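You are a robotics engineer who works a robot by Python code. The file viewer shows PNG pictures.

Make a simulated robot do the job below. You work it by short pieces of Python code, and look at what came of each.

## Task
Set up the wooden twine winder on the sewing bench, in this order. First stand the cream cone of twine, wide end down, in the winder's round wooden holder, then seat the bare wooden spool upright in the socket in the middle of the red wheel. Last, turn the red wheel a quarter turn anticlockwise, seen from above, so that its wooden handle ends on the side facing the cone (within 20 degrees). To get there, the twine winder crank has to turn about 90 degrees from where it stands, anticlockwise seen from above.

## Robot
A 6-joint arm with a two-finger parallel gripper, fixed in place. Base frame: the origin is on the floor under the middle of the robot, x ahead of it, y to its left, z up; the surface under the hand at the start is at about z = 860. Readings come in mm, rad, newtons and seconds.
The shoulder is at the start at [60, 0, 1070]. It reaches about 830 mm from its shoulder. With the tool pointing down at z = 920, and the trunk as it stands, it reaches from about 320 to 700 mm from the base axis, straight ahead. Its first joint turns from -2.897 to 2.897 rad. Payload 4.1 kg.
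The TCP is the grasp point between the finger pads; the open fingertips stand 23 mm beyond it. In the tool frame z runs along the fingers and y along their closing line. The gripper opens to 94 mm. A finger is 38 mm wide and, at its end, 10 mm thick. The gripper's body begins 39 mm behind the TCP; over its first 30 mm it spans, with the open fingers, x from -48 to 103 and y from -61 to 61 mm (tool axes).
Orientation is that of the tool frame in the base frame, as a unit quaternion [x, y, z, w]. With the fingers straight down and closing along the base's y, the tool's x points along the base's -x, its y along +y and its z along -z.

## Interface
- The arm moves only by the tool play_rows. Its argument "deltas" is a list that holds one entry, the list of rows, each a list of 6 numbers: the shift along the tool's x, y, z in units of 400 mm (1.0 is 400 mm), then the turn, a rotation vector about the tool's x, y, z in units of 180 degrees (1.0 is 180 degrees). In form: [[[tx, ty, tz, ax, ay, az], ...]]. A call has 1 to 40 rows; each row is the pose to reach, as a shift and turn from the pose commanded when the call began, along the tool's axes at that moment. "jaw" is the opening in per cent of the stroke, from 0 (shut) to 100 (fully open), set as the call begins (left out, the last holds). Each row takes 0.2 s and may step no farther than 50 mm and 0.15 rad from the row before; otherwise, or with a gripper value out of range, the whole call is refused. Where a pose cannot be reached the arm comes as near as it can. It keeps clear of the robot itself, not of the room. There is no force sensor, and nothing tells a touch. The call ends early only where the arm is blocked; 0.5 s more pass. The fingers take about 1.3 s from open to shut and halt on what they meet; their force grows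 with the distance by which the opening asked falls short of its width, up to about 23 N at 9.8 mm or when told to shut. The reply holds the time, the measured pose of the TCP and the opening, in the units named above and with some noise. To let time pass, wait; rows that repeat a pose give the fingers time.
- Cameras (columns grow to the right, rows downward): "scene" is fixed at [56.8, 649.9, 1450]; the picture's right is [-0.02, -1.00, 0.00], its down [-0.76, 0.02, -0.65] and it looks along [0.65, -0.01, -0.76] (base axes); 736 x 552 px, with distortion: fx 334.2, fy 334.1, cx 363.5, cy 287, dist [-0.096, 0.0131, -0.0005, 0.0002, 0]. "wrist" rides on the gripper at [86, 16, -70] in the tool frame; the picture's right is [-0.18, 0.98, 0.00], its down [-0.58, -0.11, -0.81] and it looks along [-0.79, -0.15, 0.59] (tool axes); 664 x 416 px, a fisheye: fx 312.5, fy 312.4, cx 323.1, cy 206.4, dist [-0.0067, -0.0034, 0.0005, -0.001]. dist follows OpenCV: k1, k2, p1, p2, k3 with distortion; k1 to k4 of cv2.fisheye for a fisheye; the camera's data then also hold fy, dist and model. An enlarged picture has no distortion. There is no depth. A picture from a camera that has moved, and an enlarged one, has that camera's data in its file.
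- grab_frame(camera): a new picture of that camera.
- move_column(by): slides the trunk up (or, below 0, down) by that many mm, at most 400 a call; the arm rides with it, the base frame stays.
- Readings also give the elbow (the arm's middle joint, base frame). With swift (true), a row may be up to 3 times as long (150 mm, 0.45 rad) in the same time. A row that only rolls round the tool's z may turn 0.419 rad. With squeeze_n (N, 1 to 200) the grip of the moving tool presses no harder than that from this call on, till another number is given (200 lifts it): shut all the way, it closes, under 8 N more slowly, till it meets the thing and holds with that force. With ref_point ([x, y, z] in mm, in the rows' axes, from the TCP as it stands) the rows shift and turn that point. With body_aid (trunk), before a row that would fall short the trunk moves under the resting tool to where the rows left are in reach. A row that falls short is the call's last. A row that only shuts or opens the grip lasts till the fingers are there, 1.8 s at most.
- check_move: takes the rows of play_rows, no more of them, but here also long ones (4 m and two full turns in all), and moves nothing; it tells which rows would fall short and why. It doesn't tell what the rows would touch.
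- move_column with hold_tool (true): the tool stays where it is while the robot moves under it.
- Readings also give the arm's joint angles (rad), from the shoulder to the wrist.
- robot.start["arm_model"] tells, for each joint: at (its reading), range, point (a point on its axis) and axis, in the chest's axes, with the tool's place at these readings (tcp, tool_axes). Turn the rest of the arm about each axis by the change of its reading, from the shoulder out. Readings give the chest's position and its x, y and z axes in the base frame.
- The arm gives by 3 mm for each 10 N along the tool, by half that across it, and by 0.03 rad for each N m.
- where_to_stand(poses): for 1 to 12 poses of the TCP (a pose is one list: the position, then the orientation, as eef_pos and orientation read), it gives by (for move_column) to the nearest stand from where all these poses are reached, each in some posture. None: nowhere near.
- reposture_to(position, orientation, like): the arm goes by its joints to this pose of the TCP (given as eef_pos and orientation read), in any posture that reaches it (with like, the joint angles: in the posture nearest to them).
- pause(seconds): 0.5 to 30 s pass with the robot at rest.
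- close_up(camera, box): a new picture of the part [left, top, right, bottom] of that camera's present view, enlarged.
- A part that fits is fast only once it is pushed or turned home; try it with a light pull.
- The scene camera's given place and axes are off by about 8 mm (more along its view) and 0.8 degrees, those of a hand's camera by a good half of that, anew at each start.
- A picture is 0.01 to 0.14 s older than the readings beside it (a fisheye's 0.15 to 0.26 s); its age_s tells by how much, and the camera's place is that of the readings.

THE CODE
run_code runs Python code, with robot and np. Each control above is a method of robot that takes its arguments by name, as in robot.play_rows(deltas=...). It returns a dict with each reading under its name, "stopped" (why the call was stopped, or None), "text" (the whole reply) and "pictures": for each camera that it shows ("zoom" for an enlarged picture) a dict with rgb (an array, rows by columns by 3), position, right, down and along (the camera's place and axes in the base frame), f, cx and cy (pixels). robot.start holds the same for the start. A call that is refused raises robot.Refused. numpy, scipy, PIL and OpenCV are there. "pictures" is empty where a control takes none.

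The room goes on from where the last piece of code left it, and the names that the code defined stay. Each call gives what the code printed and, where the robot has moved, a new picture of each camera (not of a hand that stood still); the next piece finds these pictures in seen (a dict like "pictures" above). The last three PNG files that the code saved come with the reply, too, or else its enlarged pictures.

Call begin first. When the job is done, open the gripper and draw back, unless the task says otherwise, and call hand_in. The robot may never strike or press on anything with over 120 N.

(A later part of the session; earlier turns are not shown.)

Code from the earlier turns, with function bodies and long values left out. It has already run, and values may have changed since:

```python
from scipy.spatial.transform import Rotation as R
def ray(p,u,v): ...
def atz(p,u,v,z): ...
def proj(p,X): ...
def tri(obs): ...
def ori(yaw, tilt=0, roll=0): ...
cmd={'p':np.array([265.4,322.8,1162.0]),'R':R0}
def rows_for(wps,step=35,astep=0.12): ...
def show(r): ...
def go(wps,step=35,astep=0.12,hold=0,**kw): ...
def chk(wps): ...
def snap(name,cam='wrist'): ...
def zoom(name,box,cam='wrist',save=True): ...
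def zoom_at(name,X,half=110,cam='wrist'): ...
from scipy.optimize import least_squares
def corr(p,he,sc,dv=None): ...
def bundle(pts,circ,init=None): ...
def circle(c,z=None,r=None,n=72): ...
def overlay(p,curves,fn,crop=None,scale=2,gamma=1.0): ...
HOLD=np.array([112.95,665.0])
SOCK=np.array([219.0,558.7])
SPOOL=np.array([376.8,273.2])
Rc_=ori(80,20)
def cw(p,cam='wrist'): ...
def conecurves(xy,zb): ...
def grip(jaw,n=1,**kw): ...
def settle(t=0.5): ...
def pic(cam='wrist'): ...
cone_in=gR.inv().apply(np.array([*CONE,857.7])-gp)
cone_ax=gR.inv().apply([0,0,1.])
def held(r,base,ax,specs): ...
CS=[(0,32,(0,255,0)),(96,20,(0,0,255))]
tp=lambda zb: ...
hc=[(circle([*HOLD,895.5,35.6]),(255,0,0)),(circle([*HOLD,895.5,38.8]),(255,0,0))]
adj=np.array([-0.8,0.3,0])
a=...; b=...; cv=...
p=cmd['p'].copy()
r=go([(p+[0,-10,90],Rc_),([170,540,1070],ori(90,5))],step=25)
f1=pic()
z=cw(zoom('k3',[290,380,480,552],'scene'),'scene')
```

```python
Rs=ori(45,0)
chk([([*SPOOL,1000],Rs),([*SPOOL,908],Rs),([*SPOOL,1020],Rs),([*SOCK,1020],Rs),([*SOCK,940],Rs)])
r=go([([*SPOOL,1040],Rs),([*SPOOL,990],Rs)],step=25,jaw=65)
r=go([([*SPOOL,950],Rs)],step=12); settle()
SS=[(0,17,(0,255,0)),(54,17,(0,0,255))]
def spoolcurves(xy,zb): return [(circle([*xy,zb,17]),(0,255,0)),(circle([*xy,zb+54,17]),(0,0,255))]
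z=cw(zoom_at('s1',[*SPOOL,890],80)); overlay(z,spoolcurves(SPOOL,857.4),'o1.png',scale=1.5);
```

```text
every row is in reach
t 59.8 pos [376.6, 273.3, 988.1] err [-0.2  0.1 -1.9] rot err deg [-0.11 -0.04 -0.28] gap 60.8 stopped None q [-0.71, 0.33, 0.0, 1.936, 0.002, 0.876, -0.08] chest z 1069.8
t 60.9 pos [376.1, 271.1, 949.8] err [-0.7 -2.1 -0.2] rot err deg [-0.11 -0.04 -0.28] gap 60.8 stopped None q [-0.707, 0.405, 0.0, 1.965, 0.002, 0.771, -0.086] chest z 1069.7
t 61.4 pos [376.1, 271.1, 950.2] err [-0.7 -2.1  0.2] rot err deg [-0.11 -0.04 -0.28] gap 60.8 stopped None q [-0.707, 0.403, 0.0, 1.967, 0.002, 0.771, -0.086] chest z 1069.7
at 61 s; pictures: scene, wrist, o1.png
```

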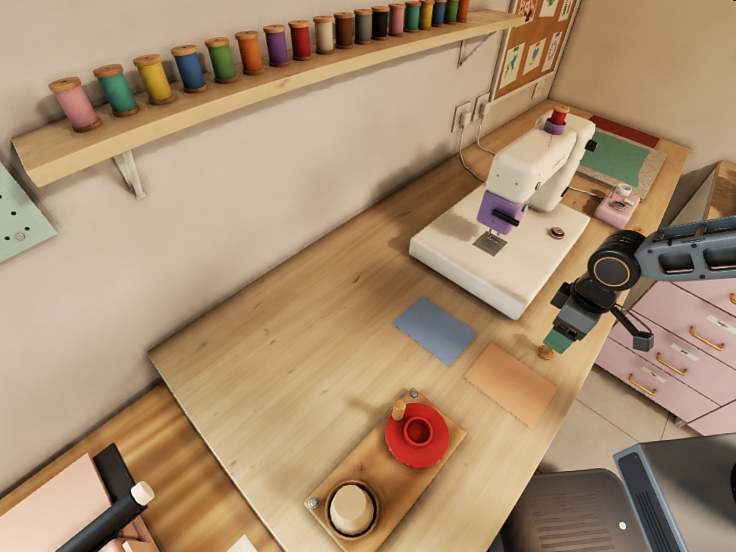

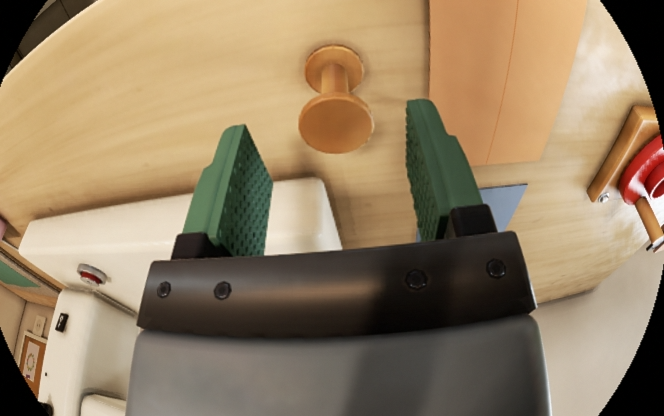

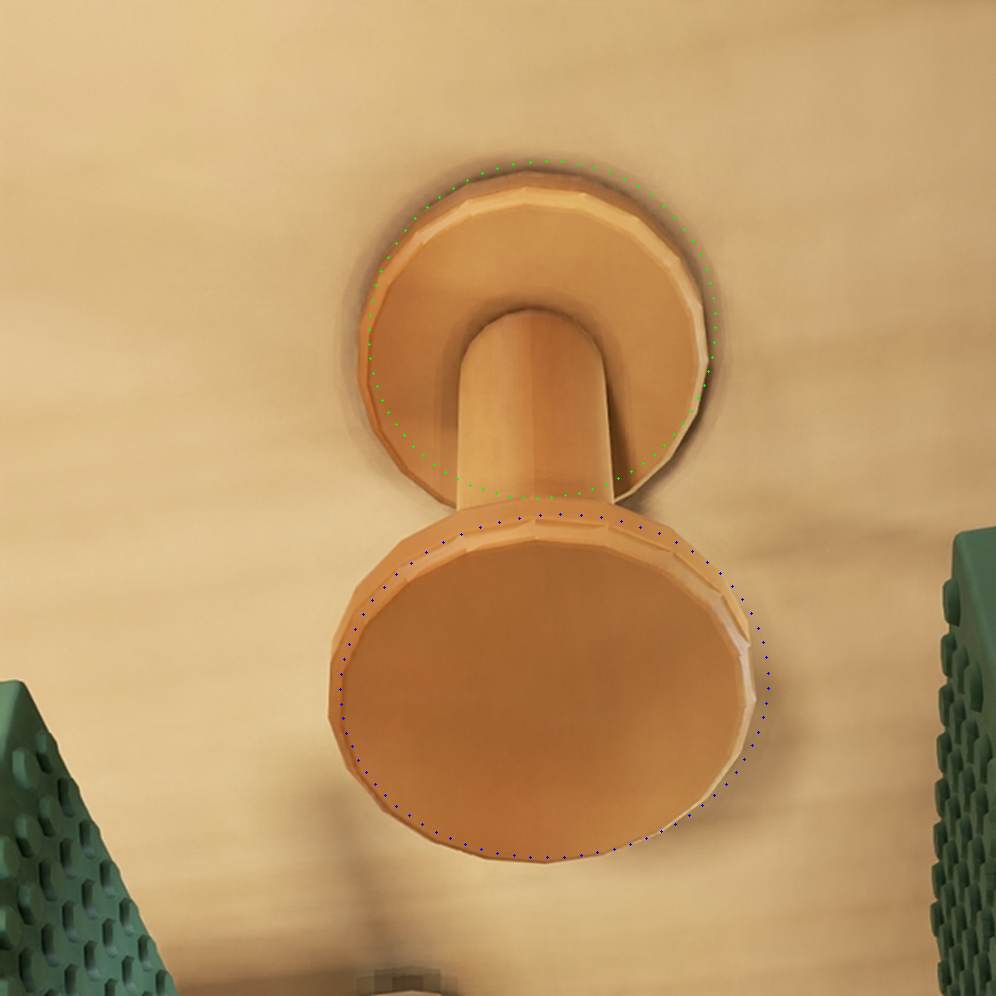

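```python
sp=SPOOL+np.array([0.7,0.3])
r=go([([*sp,910],Rs)],step=8,hold=1)
grip(45); 
grip(0,squeeze_n=7); grip(0,n=2,squeeze_n=15); r=settle()
gp=np.array(r['eef_pos']); gR=R.from_quat(r['orientation'])
z=cw(zoom_at('s2',[*SPOOL,885],100)); overlay(z,spoolcurves(SPOOL,857.4),'o1.png',scale=1.2);
r=go([([*sp,945],Rs)],step=8); r=settle()
z=cw(zoom_at('s3',[*SPOOL,920],100)); overlay(z,spoolcurves(SPOOL,857.4+r['eef_pos'][2]-gp[2]),'o2.png',scale=1.2);
```

```text
t 63.0 pos [376.1, 273.3, 910.0] err [-1.4 -0.2  0. ] rot err deg [-0.11 -0.04 -0.28] gap 60.8 stopped None q [-0.71, 0.496, 0.0, 1.972, 0.002, 0.672, -0.082] chest z 1069.7
t 64.4 pos [376.1, 273.6, 909.8] err [-1.4  0.1 -0.2] rot err deg [-0.11 -0.04  0.08] gap 44.9 stopped None q [-0.71, 0.497, 0.0, 1.972, 0.002, 0.672, -0.075] chest z 1069.7
t 66.1 pos [376.0, 273.3, 909.8] err [-1.5 -0.2 -0.2] rot err deg [0.   0.   0.08] gap 32.5 stopped None q [-0.71, 0.496, 0.0, 1.972, 0.002, 0.672, -0.075] chest z 1069.7
t 66.8 pos [376.0, 273.4, 909.5] err [-1.5 -0.1 -0.5] rot err deg [0.   0.   0.08] gap 32.5 stopped None q [-0.71, 0.497, 0.0, 1.972, 0.0, 0.672, -0.075] chest z 1069.7
t 67.3 pos [376.0, 273.4, 909.6] err [-1.5 -0.1 -0.4] rot err deg [0.   0.   0.08] gap 32.5 stopped None q [-0.71, 0.497, 0.0, 1.972, 0.0, 0.672, -0.075] chest z 1069.7
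t 68.8 pos [377.1, 272.9, 944.2] err [-0.4 -0.6 -0.8] rot err deg [0.   0.   0.08] gap 32.5 stopped None q [-0.709, 0.419, 0.0, 1.96, 0.0, 0.763, -0.077] chest z 1069.7
t 69.3 pos [377.5, 272.8, 943.8] err [ 0.  -0.7 -1.2] rot err deg [0.   0.   0.08] gap 32.5 stopped None q [-0.709, 0.421, 0.0, 1.96, 0.0, 0.761, -0.077] chest z 1069.7
at 69 s; pictures: scene, wrist, o1.png, o2.png
```

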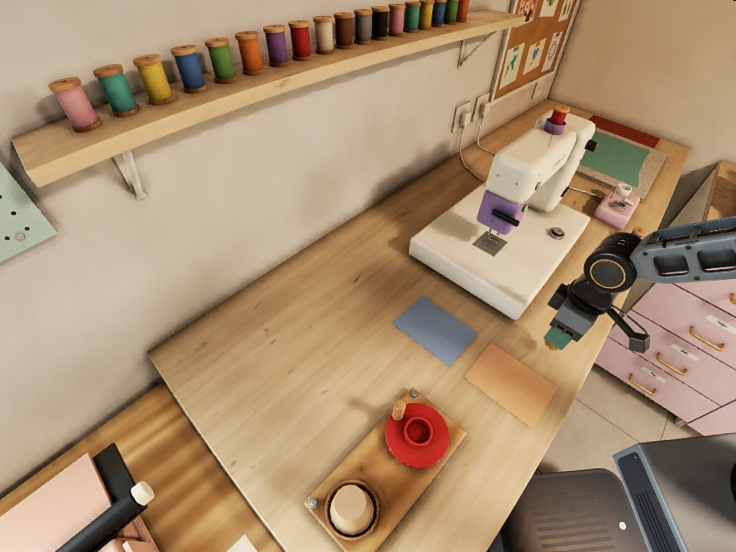

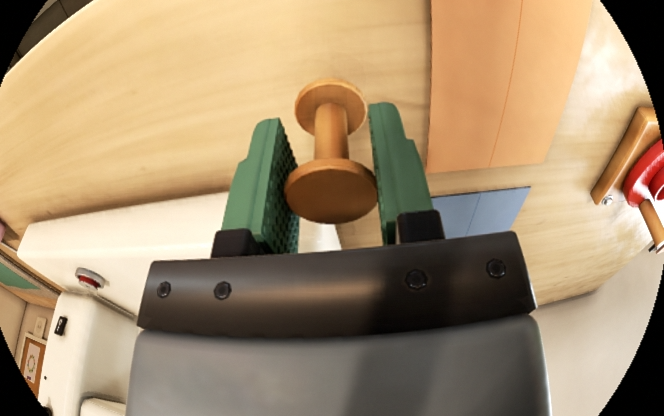

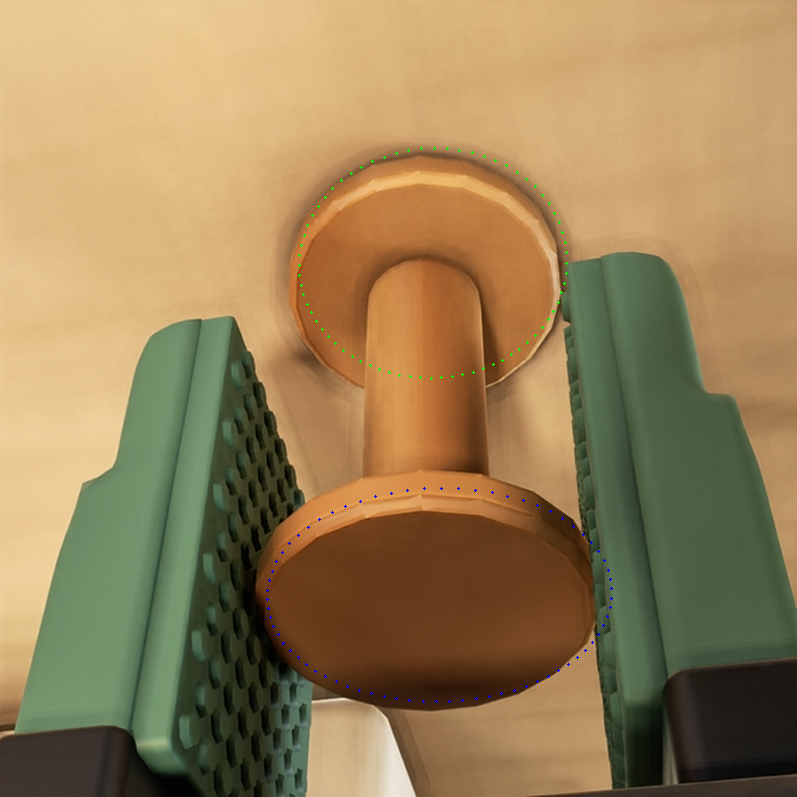

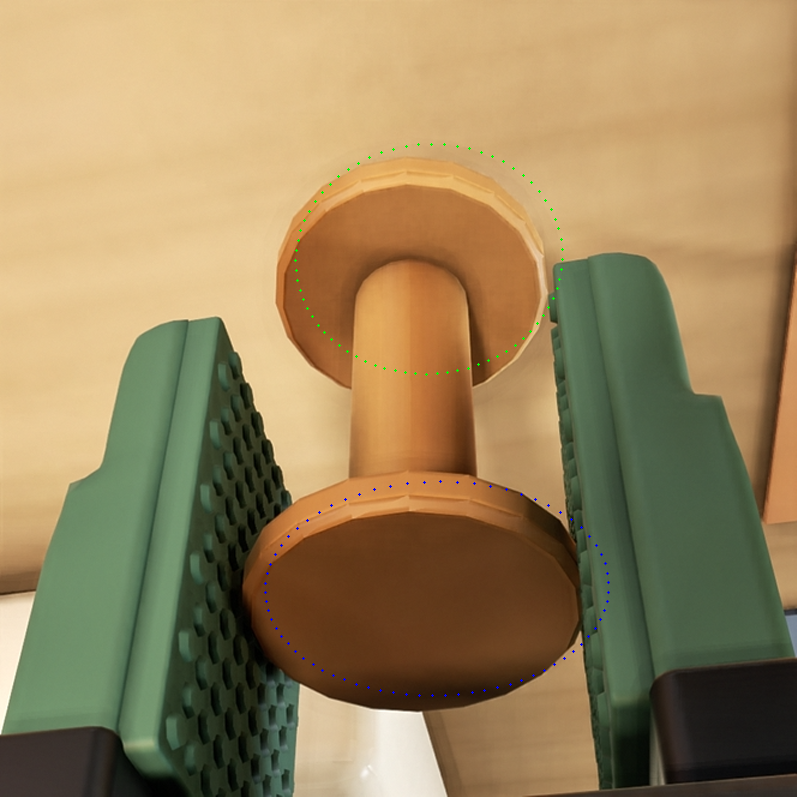

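```python
def fitc(p,uvs,z,r=None,scale=1,off=(0,0)):
    X=np.array([atz(p,(u+.5)/scale-.5+off[0],(v+.5)/scale-.5+off[1],z) for u,v in uvs])[:,:2]
    if r is None:
        s=least_squares(lambda x:np.linalg.norm(X-x[:2],axis=1)-x[2],[*X.mean(0),18])
    else: s=least_squares(lambda x:np.linalg.norm(X-x[:2],axis=1)-r,X.mean(0)+[1,1])
    return s.x,s.fun
zb=857.4+r['eef_pos'][2]-gp[2]
print(zb,r['eef_pos'])
print(fitc(z,[(292,220),(325,185),(365,164),(405,157),(450,162),(495,182),(528,220)],zb+1,scale=1.2))
print(fitc(z,[(277,300),(287,335),(310,362),(345,385),(490,378),(520,355),(542,320)],zb+4,scale=1.2))
print(fitc(z,[(248,620),(280,665),(340,700),(420,711),(490,700),(545,672),(577,630),(410,497),(350,505),(300,530),(470,500),(530,525)],zb+53,scale=1.2))
```

```text
891.5999999999998 [377.5, 272.8, 943.8]
(array([378.8 , 271.67,  16.75]), array([ 0.05, -0.07,  0.01, -0.  , -0.02,  0.08, -0.05]))
(array([378.71, 271.99,  17.32]), array([-0.11,  0.17, -0.01, -0.06, -0.04,  0.07, -0.02]))
(array([381.07, 273.85,  17.63]), array([-0.19, -0.44,  0.26,  0.42,  0.28, -0.14, -0.61,  0.2 ,  0.26,
       -0.3 ,  0.41, -0.13]))
at 69 s; pictures: none, as the robot has not moved
```

```python
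dz=gp[2]-857.4
r=go([([*sp,1020],Rs),([*SOCK,1020],Rs)],step=22)
r=go([([*SOCK,920+dz],Rs)],step=10); r=settle()
sc_=[(circle([*SOCK,905.5,19.1]),(0,255,255)),(circle([*SOCK,905.5,22.85]),(0,255,255))]
z=cw(zoom_at('s4',[*SOCK,920],70)); overlay(z,spoolcurves(r['eef_pos'][:2],r['eef_pos'][2]-dz)+sc_,'o2.png',scale=1.5);
z2=cw(zoom('k4',[375,385,465,470],'scene'),'scene'); overlay(z2,spoolcurves(r['eef_pos'][:2],r['eef_pos'][2]-dz)+sc_,'o3.png',scale=1);
```

```text
t 73.6 pos [219.0, 557.9, 1019.0] err [ 0.  -0.8 -1. ] rot err deg [0.   0.   0.08] gap 32.5 stopped None q [-1.292, 0.794, 0.0, 1.084, 0.0, 1.265, 0.506] chest z 1069.7
t 75.0 pos [218.9, 559.4, 971.3] err [-0.1  0.7 -0.9] rot err deg [0.   0.   0.08] gap 32.5 stopped None q [-1.293, 0.845, 0.0, 1.138, 0.0, 1.159, 0.508] chest z 1069.7
t 75.5 pos [218.9, 559.2, 971.6] err [-0.1  0.5 -0.6] rot err deg [0.   0.   0.08] gap 32.5 stopped None q [-1.293, 0.843, 0.0, 1.14, 0.0, 1.159, 0.508] chest z 1069.7
at 76 s; pictures: scene, wrist, o2.png, o3.png
```

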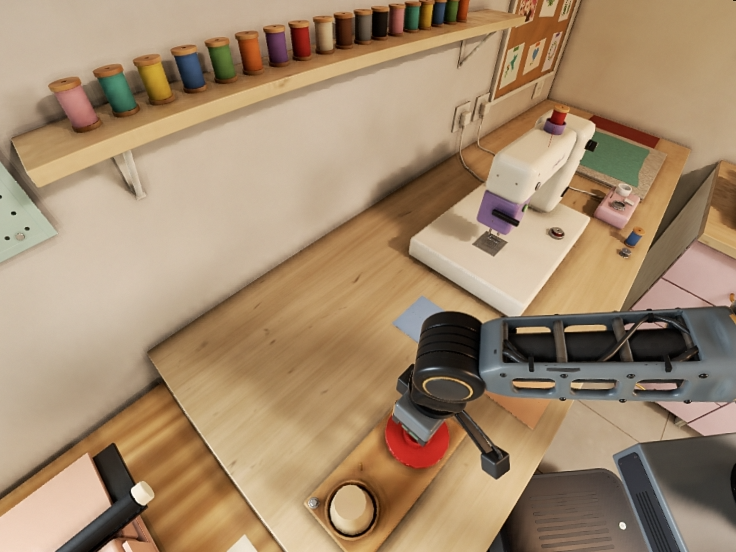

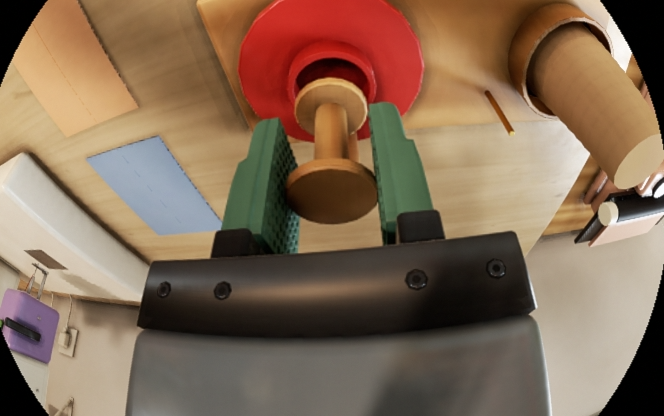

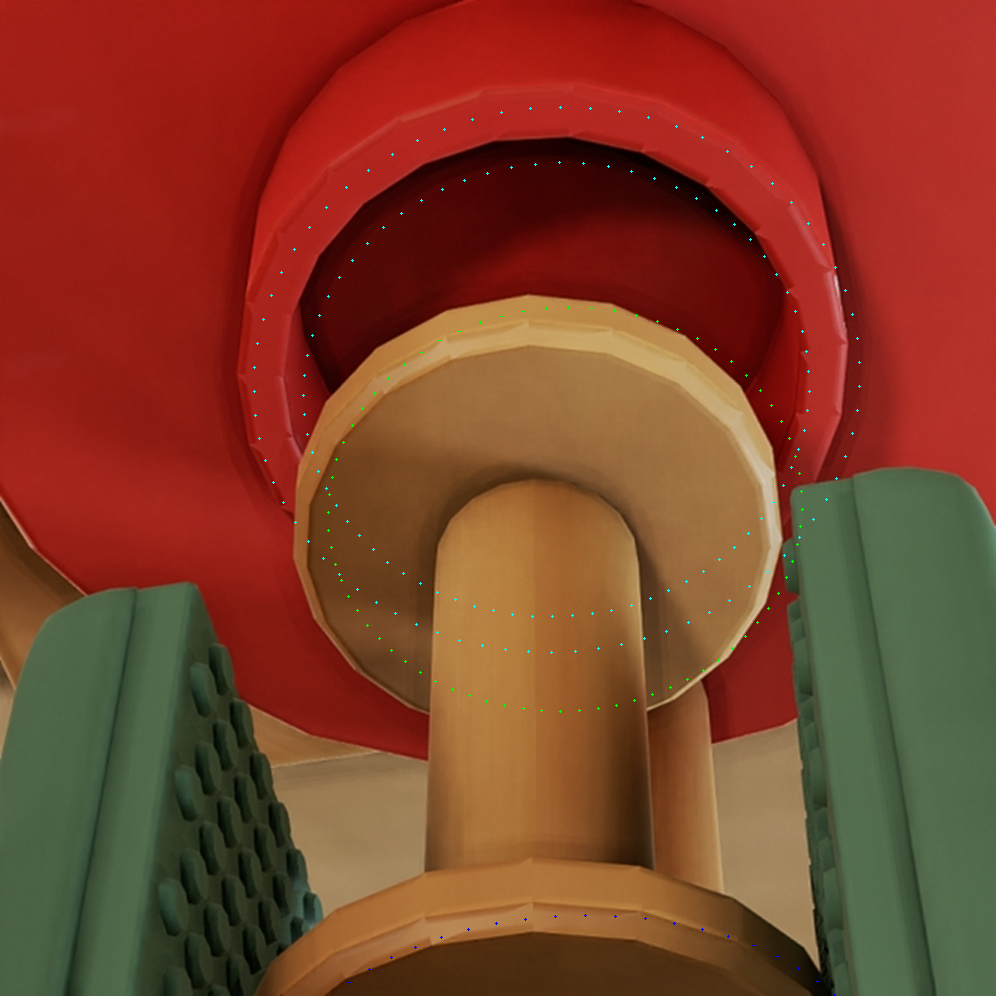

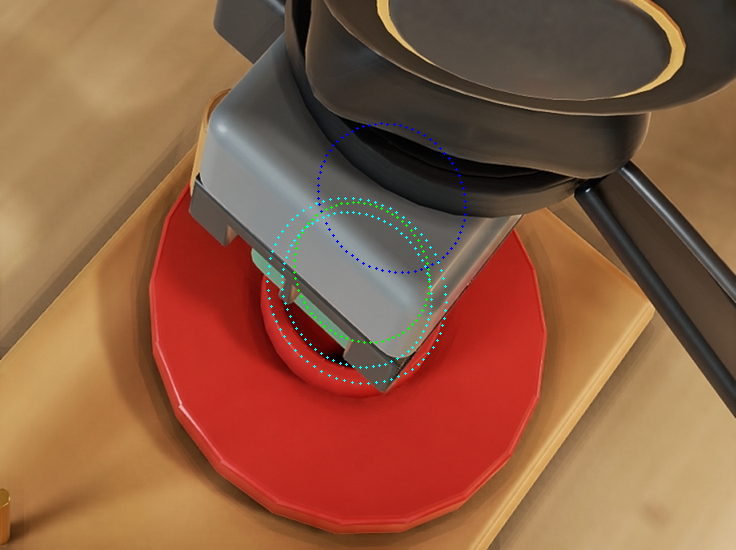

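```python
zb=r['eef_pos'][2]-dz
sin_=[(290,432),(285,370),(299,295),(345,225),(418,168),(495,139),(573,137),(645,150),(708,185),(758,232),(790,290),(804,350),(800,420)]
sout=[(252,440),(238,375),(249,303),(330,175),(400,120),(482,88),(588,84),(675,108),(750,152),(808,220),(836,275),(848,343),(838,430)]
spb=[(297,470),(330,398),(380,345),(450,308),(530,295),(612,304),(685,337),(742,388),(773,455)]
spf=[(294,548),(312,615),(355,670),(415,708),(660,706),(725,660),(765,605),(782,540)]
for zz in (904,905.5,907): print('sock',zz,fitc(z,sin_,zz,scale=1.5)[0],fitc(z,sout,zz,scale=1.5)[0])
for e in (-1,0,1,2): print('spool',zb+e,fitc(z,spb,zb+e,scale=1.5)[0],fitc(z,spf,zb+e+4,scale=1.5)[0])
```

```text
sock 904 [219.17 557.78  19.8 ] [219.   557.64  23.02]
sock 905.5 [218.39 557.21  19.59] [218.22 557.07  22.77]
sock 907 [217.61 556.64  19.37] [217.44 556.5   22.52]
spool 918.4 [220.18 557.64  17.45] [219.63 557.33  17.34]
spool 919.4 [219.59 557.22  17.31] [219.03 556.89  17.19]
spool 920.4 [219.   556.79  17.17] [218.42 556.45  17.05]
spool 921.4 [218.41 556.36  17.03] [217.82 556.01  16.9 ]
at 76 s; pictures: none, as the robot has not moved
```

```python
so=SOCK+np.array([-0.6,0.5])
r=go([([*so,907+dz],Rs)],step=4); r=settle()
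z=cw(zoom_at('s5',[*SOCK,908],70)); overlay(z,[],'o2.png',scale=1.5);
```

```text
t 76.7 pos [218.9, 558.5, 956.6] err [ 0.5 -0.7 -2.6] rot err deg [0.   0.   0.08] gap 32.5 stopped None q [-1.293, 0.86, 0.0, 1.154, 0.0, 1.127, 0.508] chest z 1069.7
t 77.2 pos [219.0, 558.6, 956.9] err [ 0.6 -0.6 -2.3] rot err deg [0.   0.   0.08] gap 32.5 stopped None q [-1.293, 0.86, 0.0, 1.154, 0.0, 1.129, 0.508] chest z 1069.7
at 77 s; pictures: scene, wrist, o2.png
```

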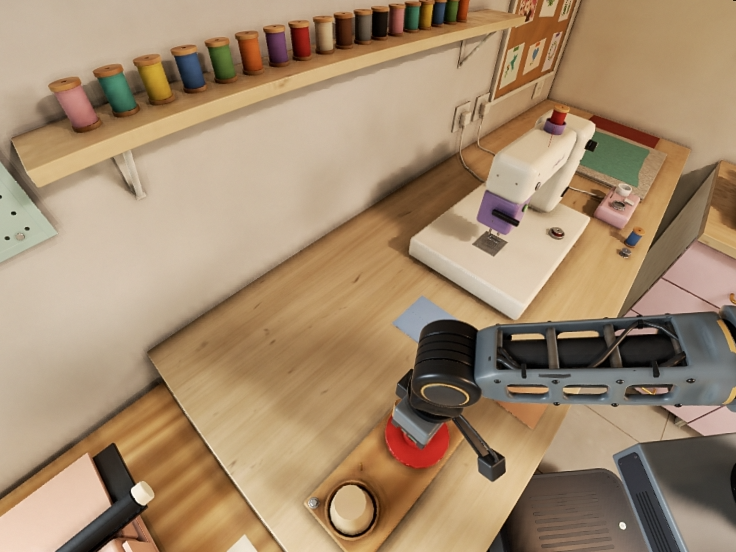

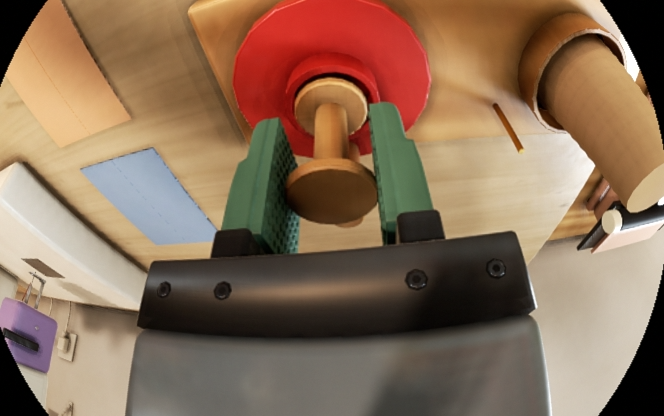

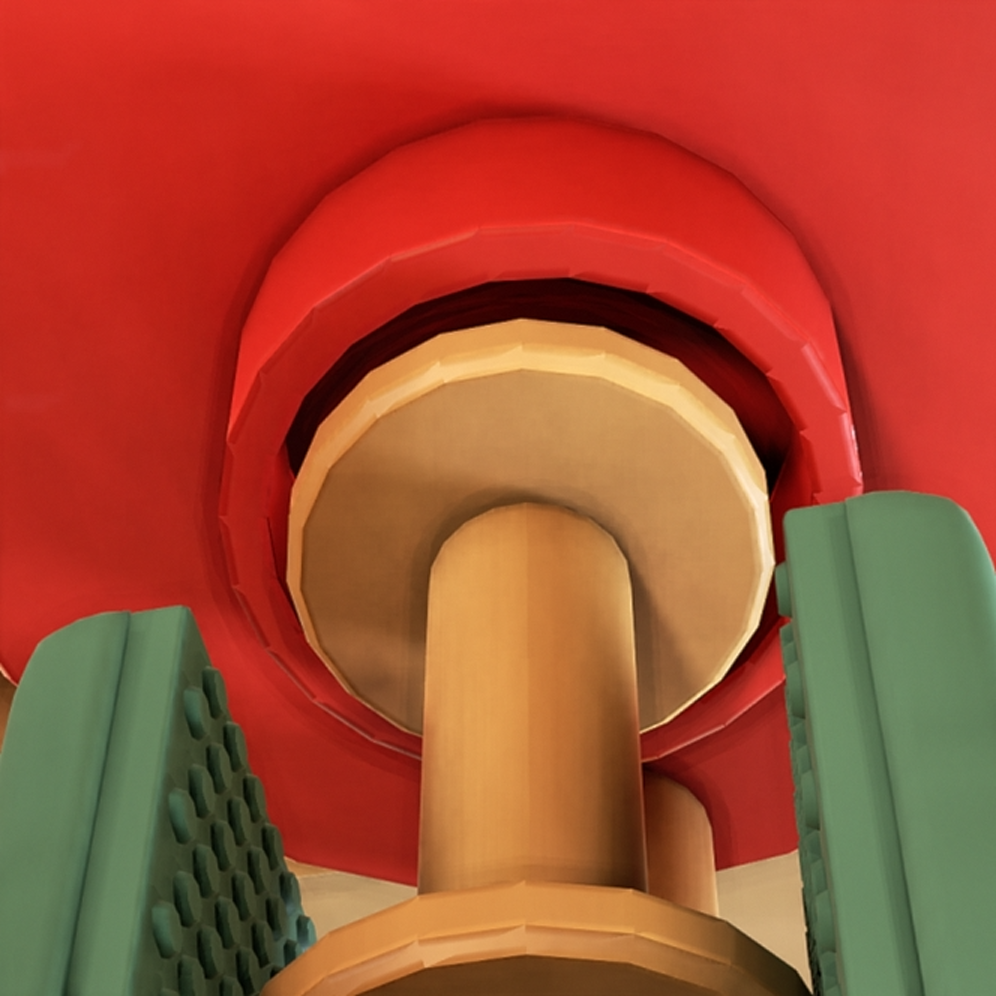

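```python
so=SOCK+np.array([-1.0,0.9])
for zb in (901,896,893.5,891.5,890):
    r=go([([*so,zb+dz],Rs)],step=3,hold=1); print('foot z',r['eef_pos'][2]-dz)
r=settle()
z=cw(zoom_at('s6',[*SOCK,915],80)); overlay(z,[],'o2.png',scale=1.3);
```

```text
t 78.1 pos [218.0, 559.5, 952.7] err [ 0.  -0.1 -0.5] rot err deg [0.   0.   0.08] gap 32.5 stopped None q [-1.297, 0.871, 0.0, 1.15, 0.0, 1.121, 0.511] chest z 1069.7
foot z 900.5
t 78.8 pos [218.2, 559.5, 946.9] err [ 0.2 -0.1 -1.3] rot err deg [-0.06 -0.15  0.08] gap 32.5 stopped None q [-1.297, 0.874, 0.0, 1.161, -0.002, 1.105, 0.511] chest z 1069.8
foot z 894.6999999999999
t 79.4 pos [218.0, 558.9, 943.8] err [ 0.  -0.7 -1.9] rot err deg [0.   0.   0.08] gap 32.5 stopped None q [-1.295, 0.881, 0.0, 1.155, 0.0, 1.105, 0.51] chest z 1069.7
foot z 891.5999999999999
t 79.8 pos [217.7, 559.4, 944.2] err [-0.3 -0.2  0.5] rot err deg [0.   0.   0.08] gap 32.5 stopped None q [-1.295, 0.885, 0.0, 1.155, 0.0, 1.103, 0.51] chest z 1069.7
foot z 892.0
t 80.3 pos [218.6, 559.4, 941.4] err [ 0.6 -0.2 -0.8] rot err deg [0.   0.   0.08] gap 32.5 stopped None q [-1.295, 0.887, 0.0, 1.154, 0.0, 1.101, 0.51] chest z 1069.7
foot z 889.1999999999999
t 80.8 pos [218.3, 559.9, 941.7] err [ 0.3  0.3 -0.5] rot err deg [0.   0.   0.08] gap 32.5 stopped None q [-1.295, 0.883, 0.0, 1.159, 0.0, 1.098, 0.51] chest z 1069.7
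at 81 s; pictures: scene, wrist, o2.png
```

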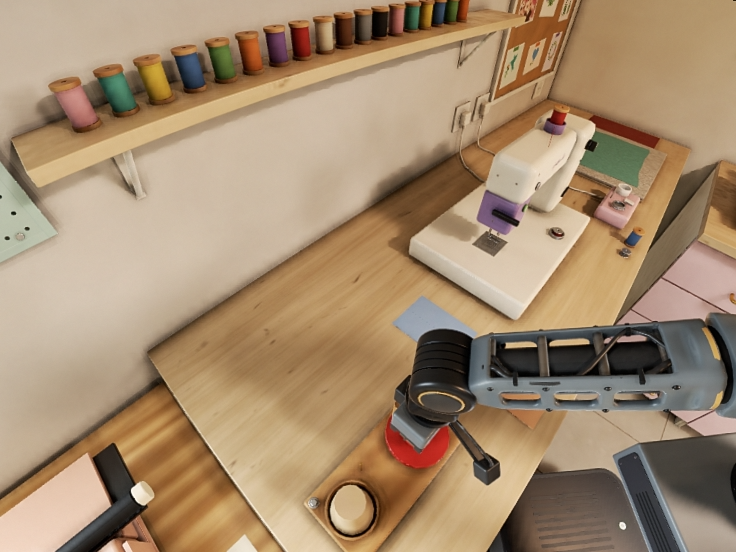

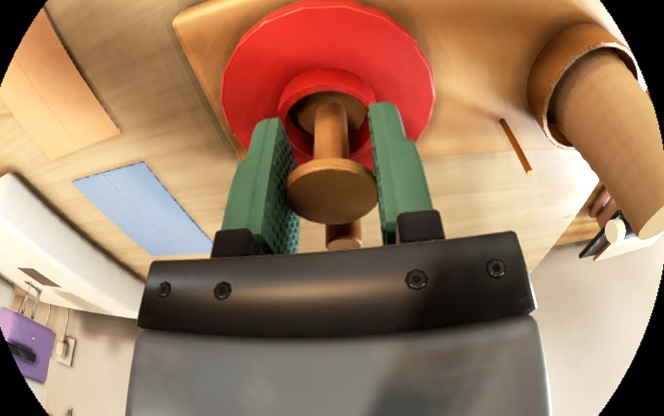

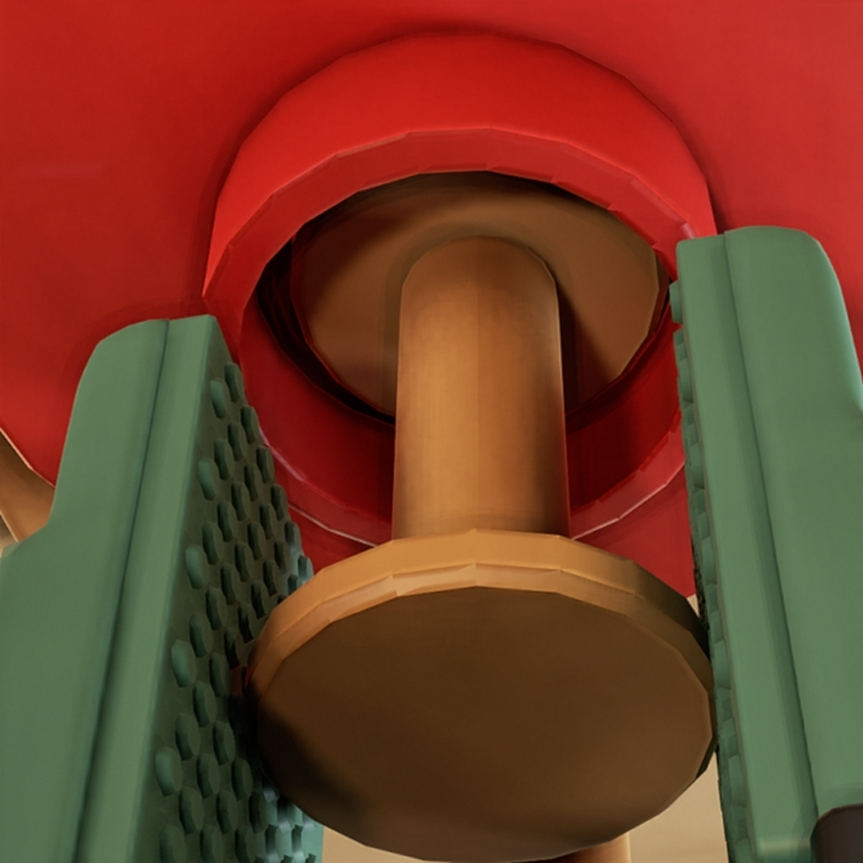

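```python
for zb in (888.7,887.5):
    r=go([([*so,zb+dz],Rs)],step=3,hold=2); print('foot z',r['eef_pos'][2]-dz)
r=settle()
```

```text
t 81.5 pos [218.3, 559.9, 941.6] err [0.3 0.3 0.7] rot err deg [0.   0.   0.08] gap 32.5 stopped None q [-1.295, 0.887, 0.0, 1.157, 0.0, 1.1, 0.51] chest z 1069.8
foot z 889.4
t 82.3 pos [218.4, 559.9, 941.6] err [0.4 0.3 1.9] rot err deg [-0.11 -0.04  0.08] gap 32.5 stopped None q [-1.295, 0.887, 0.0, 1.155, 0.002, 1.1, 0.51] chest z 1069.8
foot z 889.4
t 82.8 pos [218.4, 560.0, 941.6] err [0.4 0.4 1.9] rot err deg [-0.11 -0.04  0.08] gap 32.5 stopped None q [-1.295, 0.887, 0.0, 1.155, 0.002, 1.1, 0.51] chest z 1069.7
at 83 s; pictures: scene, wrist
```

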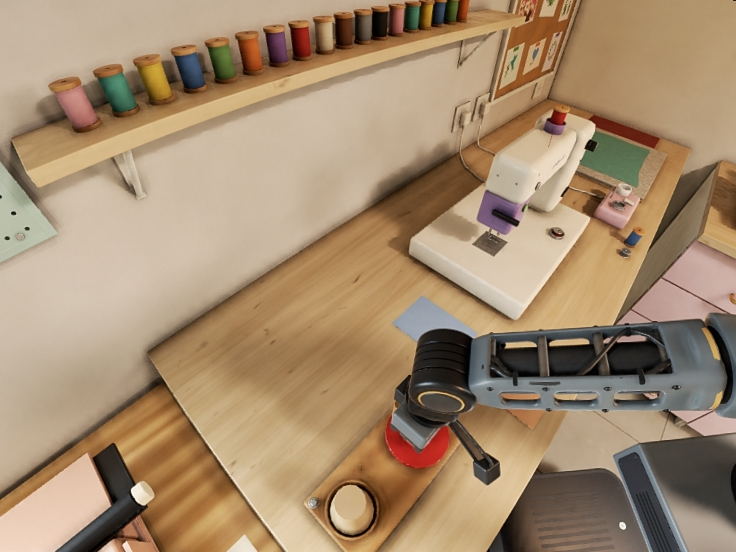

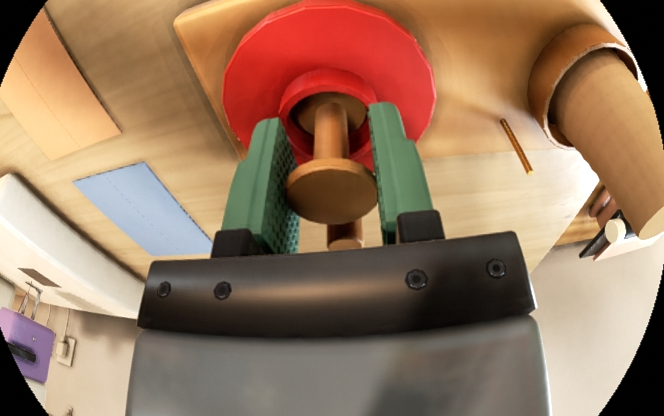

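```python
r=go([([*so,889.3+dz],Rs)],hold=1)
grip(55); settle()
r=go([([*so,975],Rs),([*so,1000],Rs)],step=8); settle()
HC=np.array([218.9,558.7]); HR=43.1
def hpos(a,rr=HR): return HC+rr*np.array([np.cos(np.radians(a)),np.sin(np.radians(a))])
def hcurves(a): return [(circle([*hpos(a),940.5,8],n=36),(255,255,0)),(circle([*hpos(a),890,8],n=36),(255,255,0))]
z=cw(zoom_at('s7',[*hpos(45,20),920],90)); overlay(z,spoolcurves(SOCK,889.4)+hcurves(45),'o2.png',scale=1.3);
```

```text
t 83.3 pos [218.4, 560.0, 941.6] err [0.4 0.4 0.1] rot err deg [0.   0.   0.08] gap 32.5 stopped None q [-1.295, 0.887, 0.0, 1.155, 0.0, 1.1, 0.51] chest z 1069.6
t 84.3 pos [218.1, 560.2, 939.9] err [ 0.1  0.6 -1.6] rot err deg [0.   0.   0.08] gap 51.5 stopped None q [-1.295, 0.887, 0.0, 1.157, 0.0, 1.098, 0.51] chest z 1069.7
t 84.8 pos [218.1, 560.2, 940.0] err [ 0.1  0.6 -1.5] rot err deg [0.   0.   0.08] gap 51.5 stopped None q [-1.295, 0.887, 0.0, 1.157, 0.0, 1.098, 0.51] chest z 1069.7
t 86.9 pos [219.4, 560.3, 998.9] err [ 1.4  0.7 -1.1] rot err deg [0.   0.   0.08] gap 51.5 stopped None q [-1.293, 0.817, 0.0, 1.105, 0.0, 1.22, 0.51] chest z 1069.7
t 87.4 pos [219.4, 560.2, 998.4] err [ 1.4  0.6 -1.6] rot err deg [0.   0.   0.08] gap 51.5 stopped None q [-1.293, 0.817, 0.0, 1.105, 0.0, 1.22, 0.51] chest z 1069.7
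at 87 s; pictures: scene, wrist, o2.png
```

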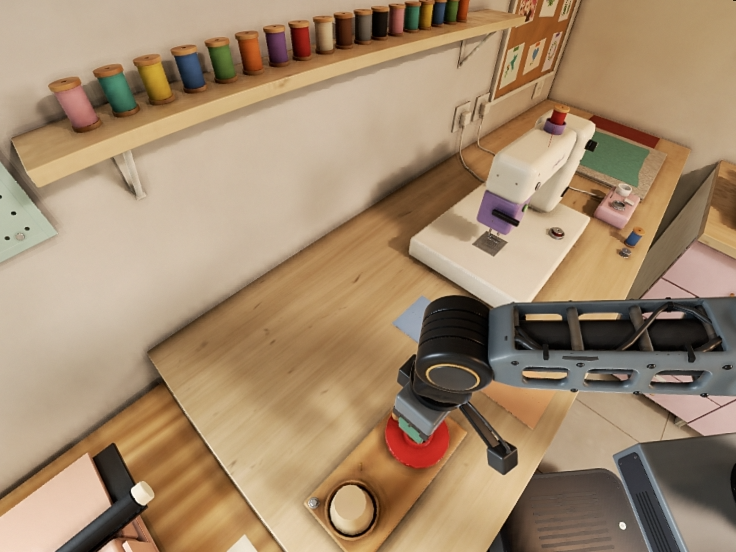

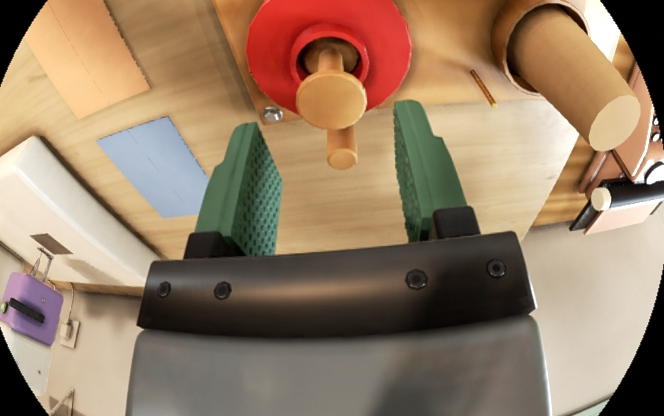

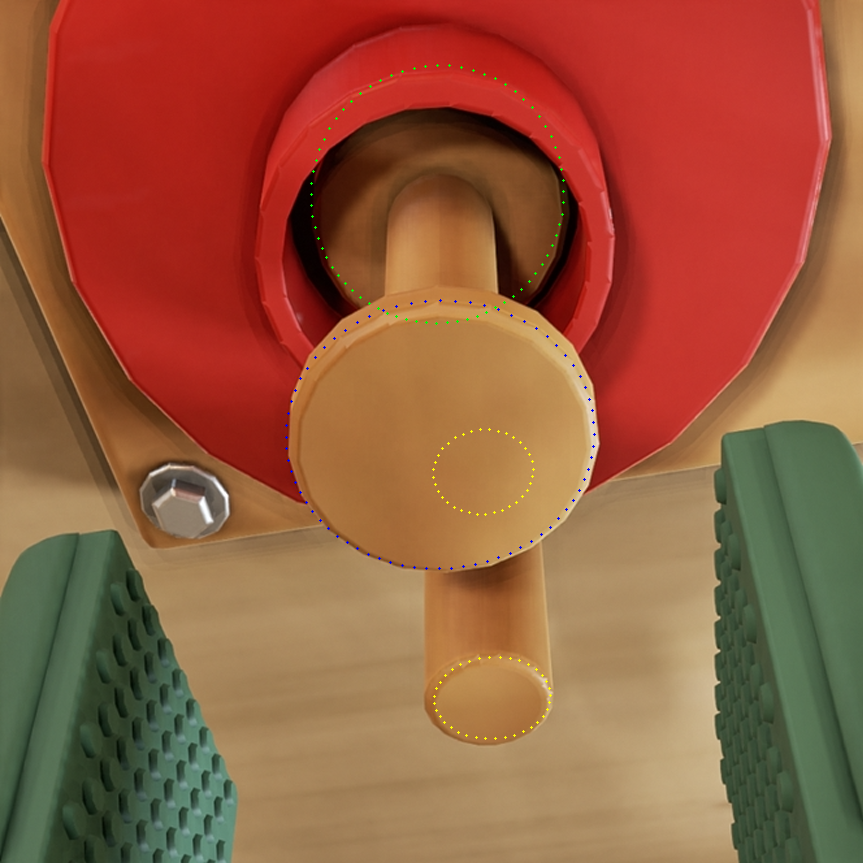

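```python
RG=45.5
arc=[([*hpos(a,RG),940],ori(a)) for a in range(45,136,15)]
chk([([*hpos(45,RG),990],Rs)]+arc+[([*hpos(135,RG),1010],ori(135))])
r=go([([*hpos(45,RG),990],Rs)],step=15,jaw=42)
r=go([([*hpos(45,RG),941],Rs)],step=8); settle()
z=cw(zoom_at('h1',[*hpos(45,20),925],100)); overlay(z,spoolcurves(SOCK,889.4)+hcurves(45),'o2.png',scale=1.2);
```

```text
every row is in reach
t 88.7 pos [250.8, 591.2, 990.4] err [-0.27  0.33  0.4 ] rot err deg [ 0.12  0.3  -0.03] gap 39.3 stopped None q [-1.257, 1.016, 0.0, 0.77, 0.0, 1.358, 0.471] chest z 1069.7
t 90.4 pos [251.2, 589.9, 938.9] err [ 0.13 -0.97 -2.1 ] rot err deg [ 0.12  0.3  -0.03] gap 39.3 stopped None q [-1.257, 1.061, 0.0, 0.836, 0.0, 1.246, 0.471] chest z 1069.7
t 90.9 pos [251.3, 590.0, 939.3] err [ 0.23 -0.87 -1.7 ] rot err deg [ 0.02  0.26 -0.03] gap 39.3 stopped None q [-1.257, 1.061, 0.0, 0.836, 0.0, 1.246, 0.471] chest z 1069.7
at 91 s; pictures: scene, wrist, o2.png
```

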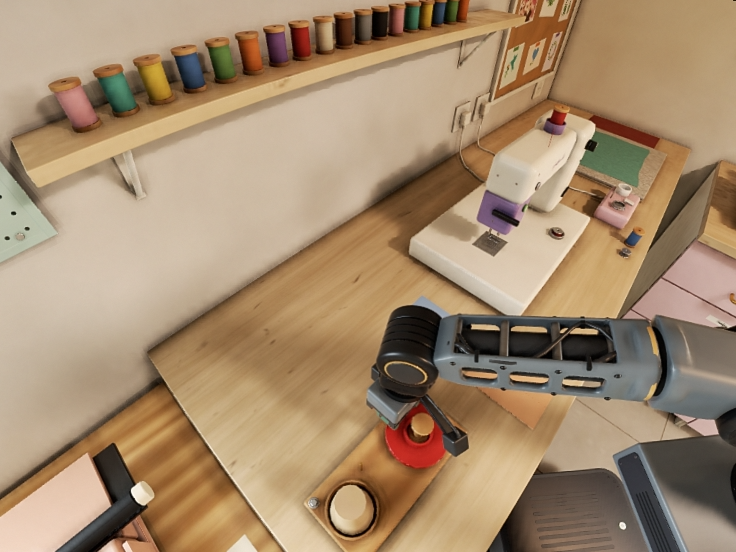

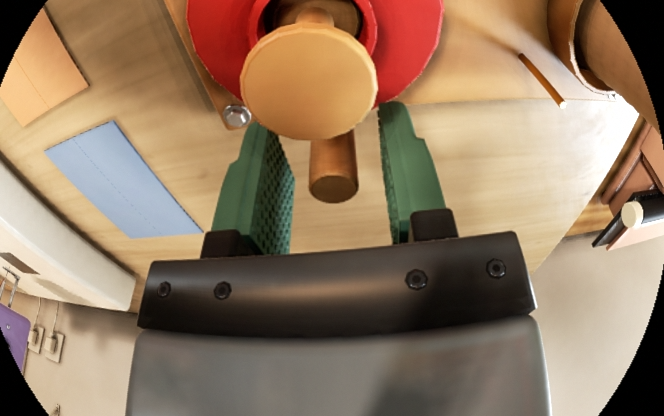

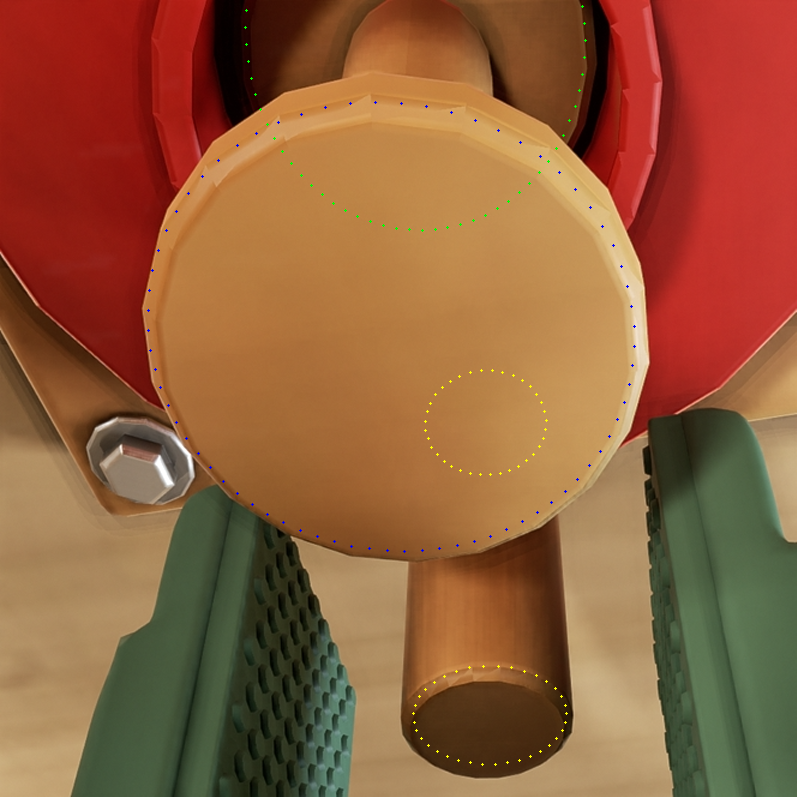

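```python
grip(0,squeeze_n=7); grip(0,n=2,squeeze_n=10); settle()
r=go([([*hpos(a,RG),941],ori(a)) for a in np.arange(48,75.1,3)],hold=1); settle()
```

```text
t 93.1 pos [251.1, 589.5, 939.1] err [ 0.03 -1.37 -1.9 ] rot err deg [ 0.02  0.26 -0.03] gap 18.2 stopped None q [-1.257, 1.061, 0.0, 0.838, 0.002, 1.248, 0.469] chest z 1069.8
t 93.6 pos [251.1, 589.5, 939.1] err [ 0.03 -1.37 -1.9 ] rot err deg [ 0.08  0.41 -0.03] gap 18.2 stopped None q [-1.257, 1.061, 0.0, 0.838, 0.002, 1.248, 0.469] chest z 1069.7
t 94.1 pos [251.1, 589.5, 939.1] err [ 0.03 -1.37 -1.9 ] rot err deg [-0.03  0.36 -0.18] gap 18.2 stopped None q [-1.257, 1.061, 0.0, 0.838, 0.002, 1.248, 0.469] chest z 1069.7
t 96.5 pos [231.8, 602.2, 939.5] err [ 1.12 -0.45 -1.5 ] rot err deg [0.09 0.07 0.11] gap 18.2 stopped None q [-1.295, 1.094, 0.0, 0.773, 0.0, 1.278, -0.014] chest z 1069.7
t 97.0 pos [231.5, 602.4, 939.5] err [ 0.82 -0.25 -1.5 ] rot err deg [0.09 0.07 0.11] gap 17.9 stopped None q [-1.295, 1.094, 0.0, 0.773, 0.0, 1.278, -0.014] chest z 1069.7
at 97 s; pictures: scene, wrist
```

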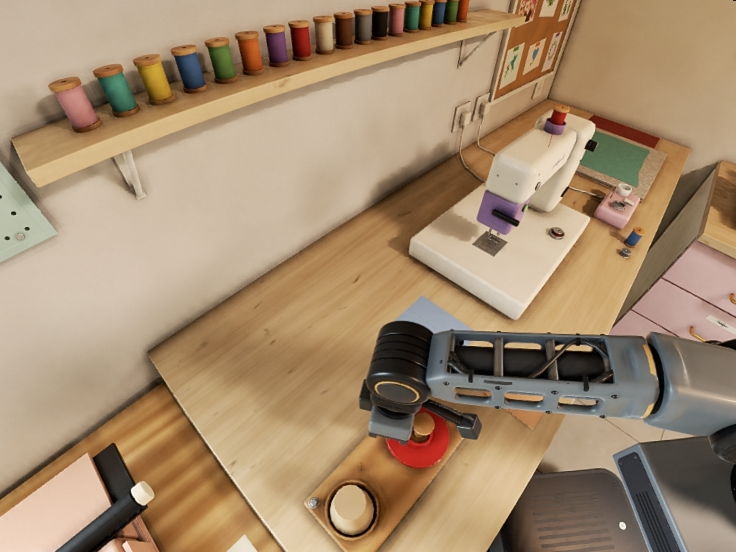

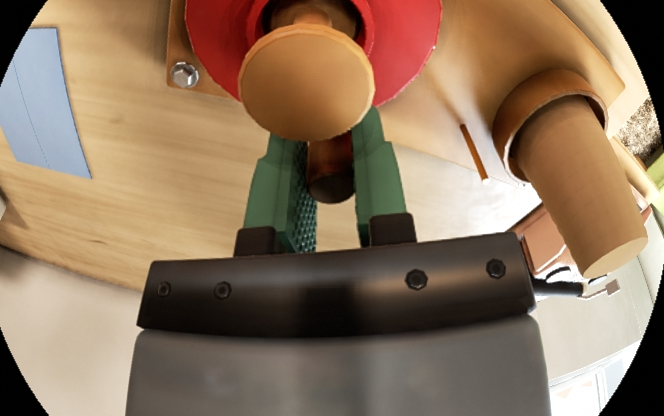

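```python
r=go([([*hpos(a,RG),941.5],ori(a)) for a in np.arange(78,135.1,3)],hold=1); settle()
```

```text
t 101.4 pos [185.7, 590.6, 939.9] err [-1.03 -0.27 -1.6 ] rot err deg [-0.    0.   -0.23] gap 17.9 stopped None q [-1.36, 0.977, 0.0, 0.993, 0.002, 1.171, -1.002] chest z 1069.8
t 101.9 pos [185.6, 590.4, 939.9] err [-1.13 -0.47 -1.6 ] rot err deg [-0.    0.   -0.08] gap 17.9 stopped None q [-1.358, 0.977, 0.0, 0.993, 0.002, 1.171, -1.0] chest z 1069.7
at 102 s; pictures: scene, wrist
```

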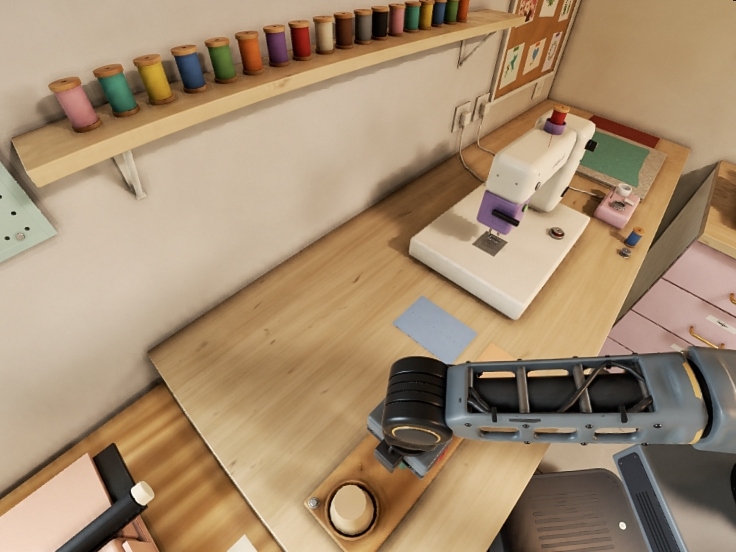

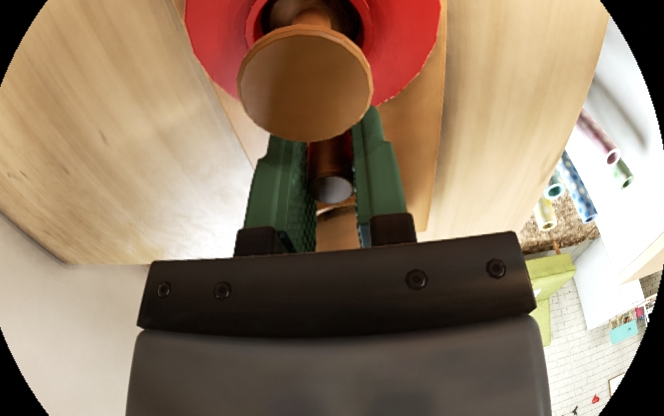

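```python
grip(42); settle()
r=go([([*hpos(135,RG),990],ori(135))],step=8)
r=go([([*hpos(135,RG),1030],ori(135)),([190,450,1110],ori(80))],step=25)
grip(100); settle(2)
cv=spoolcurves(SOCK,889.4)+hcurves(135)+conecurves(HOLD,876)
zw=cw(zoom_at('e1',[175,605,915],95)); overlay(zw,cv,'o1.png',scale=1.3);
zs=cw(zoom('e2',[300,385,480,552],'scene'),'scene'); overlay(zs,cv,'o2.png',scale=1.3);
```

```text
t 102.8 pos [185.7, 590.6, 939.6] err [-1.03 -0.27 -1.9 ] rot err deg [-0.04 -0.11  0.03] gap 40.0 stopped None q [-1.36, 0.979, 0.0, 0.991, 0.002, 1.171, -0.998] chest z 1069.7
t 103.3 pos [185.7, 590.6, 939.7] err [-1.03 -0.27 -1.8 ] rot err deg [-0.04 -0.11  0.03] gap 40.0 stopped None q [-1.36, 0.979, 0.0, 0.991, 0.002, 1.171, -0.998] chest z 1069.7
t 105.1 pos [187.3, 590.3, 990.1] err [ 0.57 -0.57  0.1 ] rot err deg [-0.04 -0.11 -0.08] gap 40.0 stopped None q [-1.36, 0.922, 0.0, 0.941, 0.002, 1.278, -0.998] chest z 1069.7
t 107.6 pos [190.2, 448.4, 1108.2] err [ 0.2 -1.6 -1.8] rot err deg [-0.07  0.09  0.3 ] gap 40.0 stopped None q [-1.288, 0.33, 0.0, 1.55, 0.0, 1.262, -0.105] chest z 1069.7
t 108.9 pos [191.0, 448.7, 1107.2] err [ 1.  -1.3 -2.8] rot err deg [-0.06  0.25  0.3 ] gap 94.1 stopped None q [-1.288, 0.333, 0.0, 1.546, -0.002, 1.264, -0.103] chest z 1069.7
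t 110.9 pos [191.0, 448.7, 1107.3] err [ 1.  -1.3 -2.7] rot err deg [-0.06  0.25  0.3 ] gap 94.1 stopped None q [-1.288, 0.333, 0.0, 1.546, -0.002, 1.264, -0.103] chest z 1069.7
at 111 s; pictures: scene, wrist, o1.png, o2.png
```

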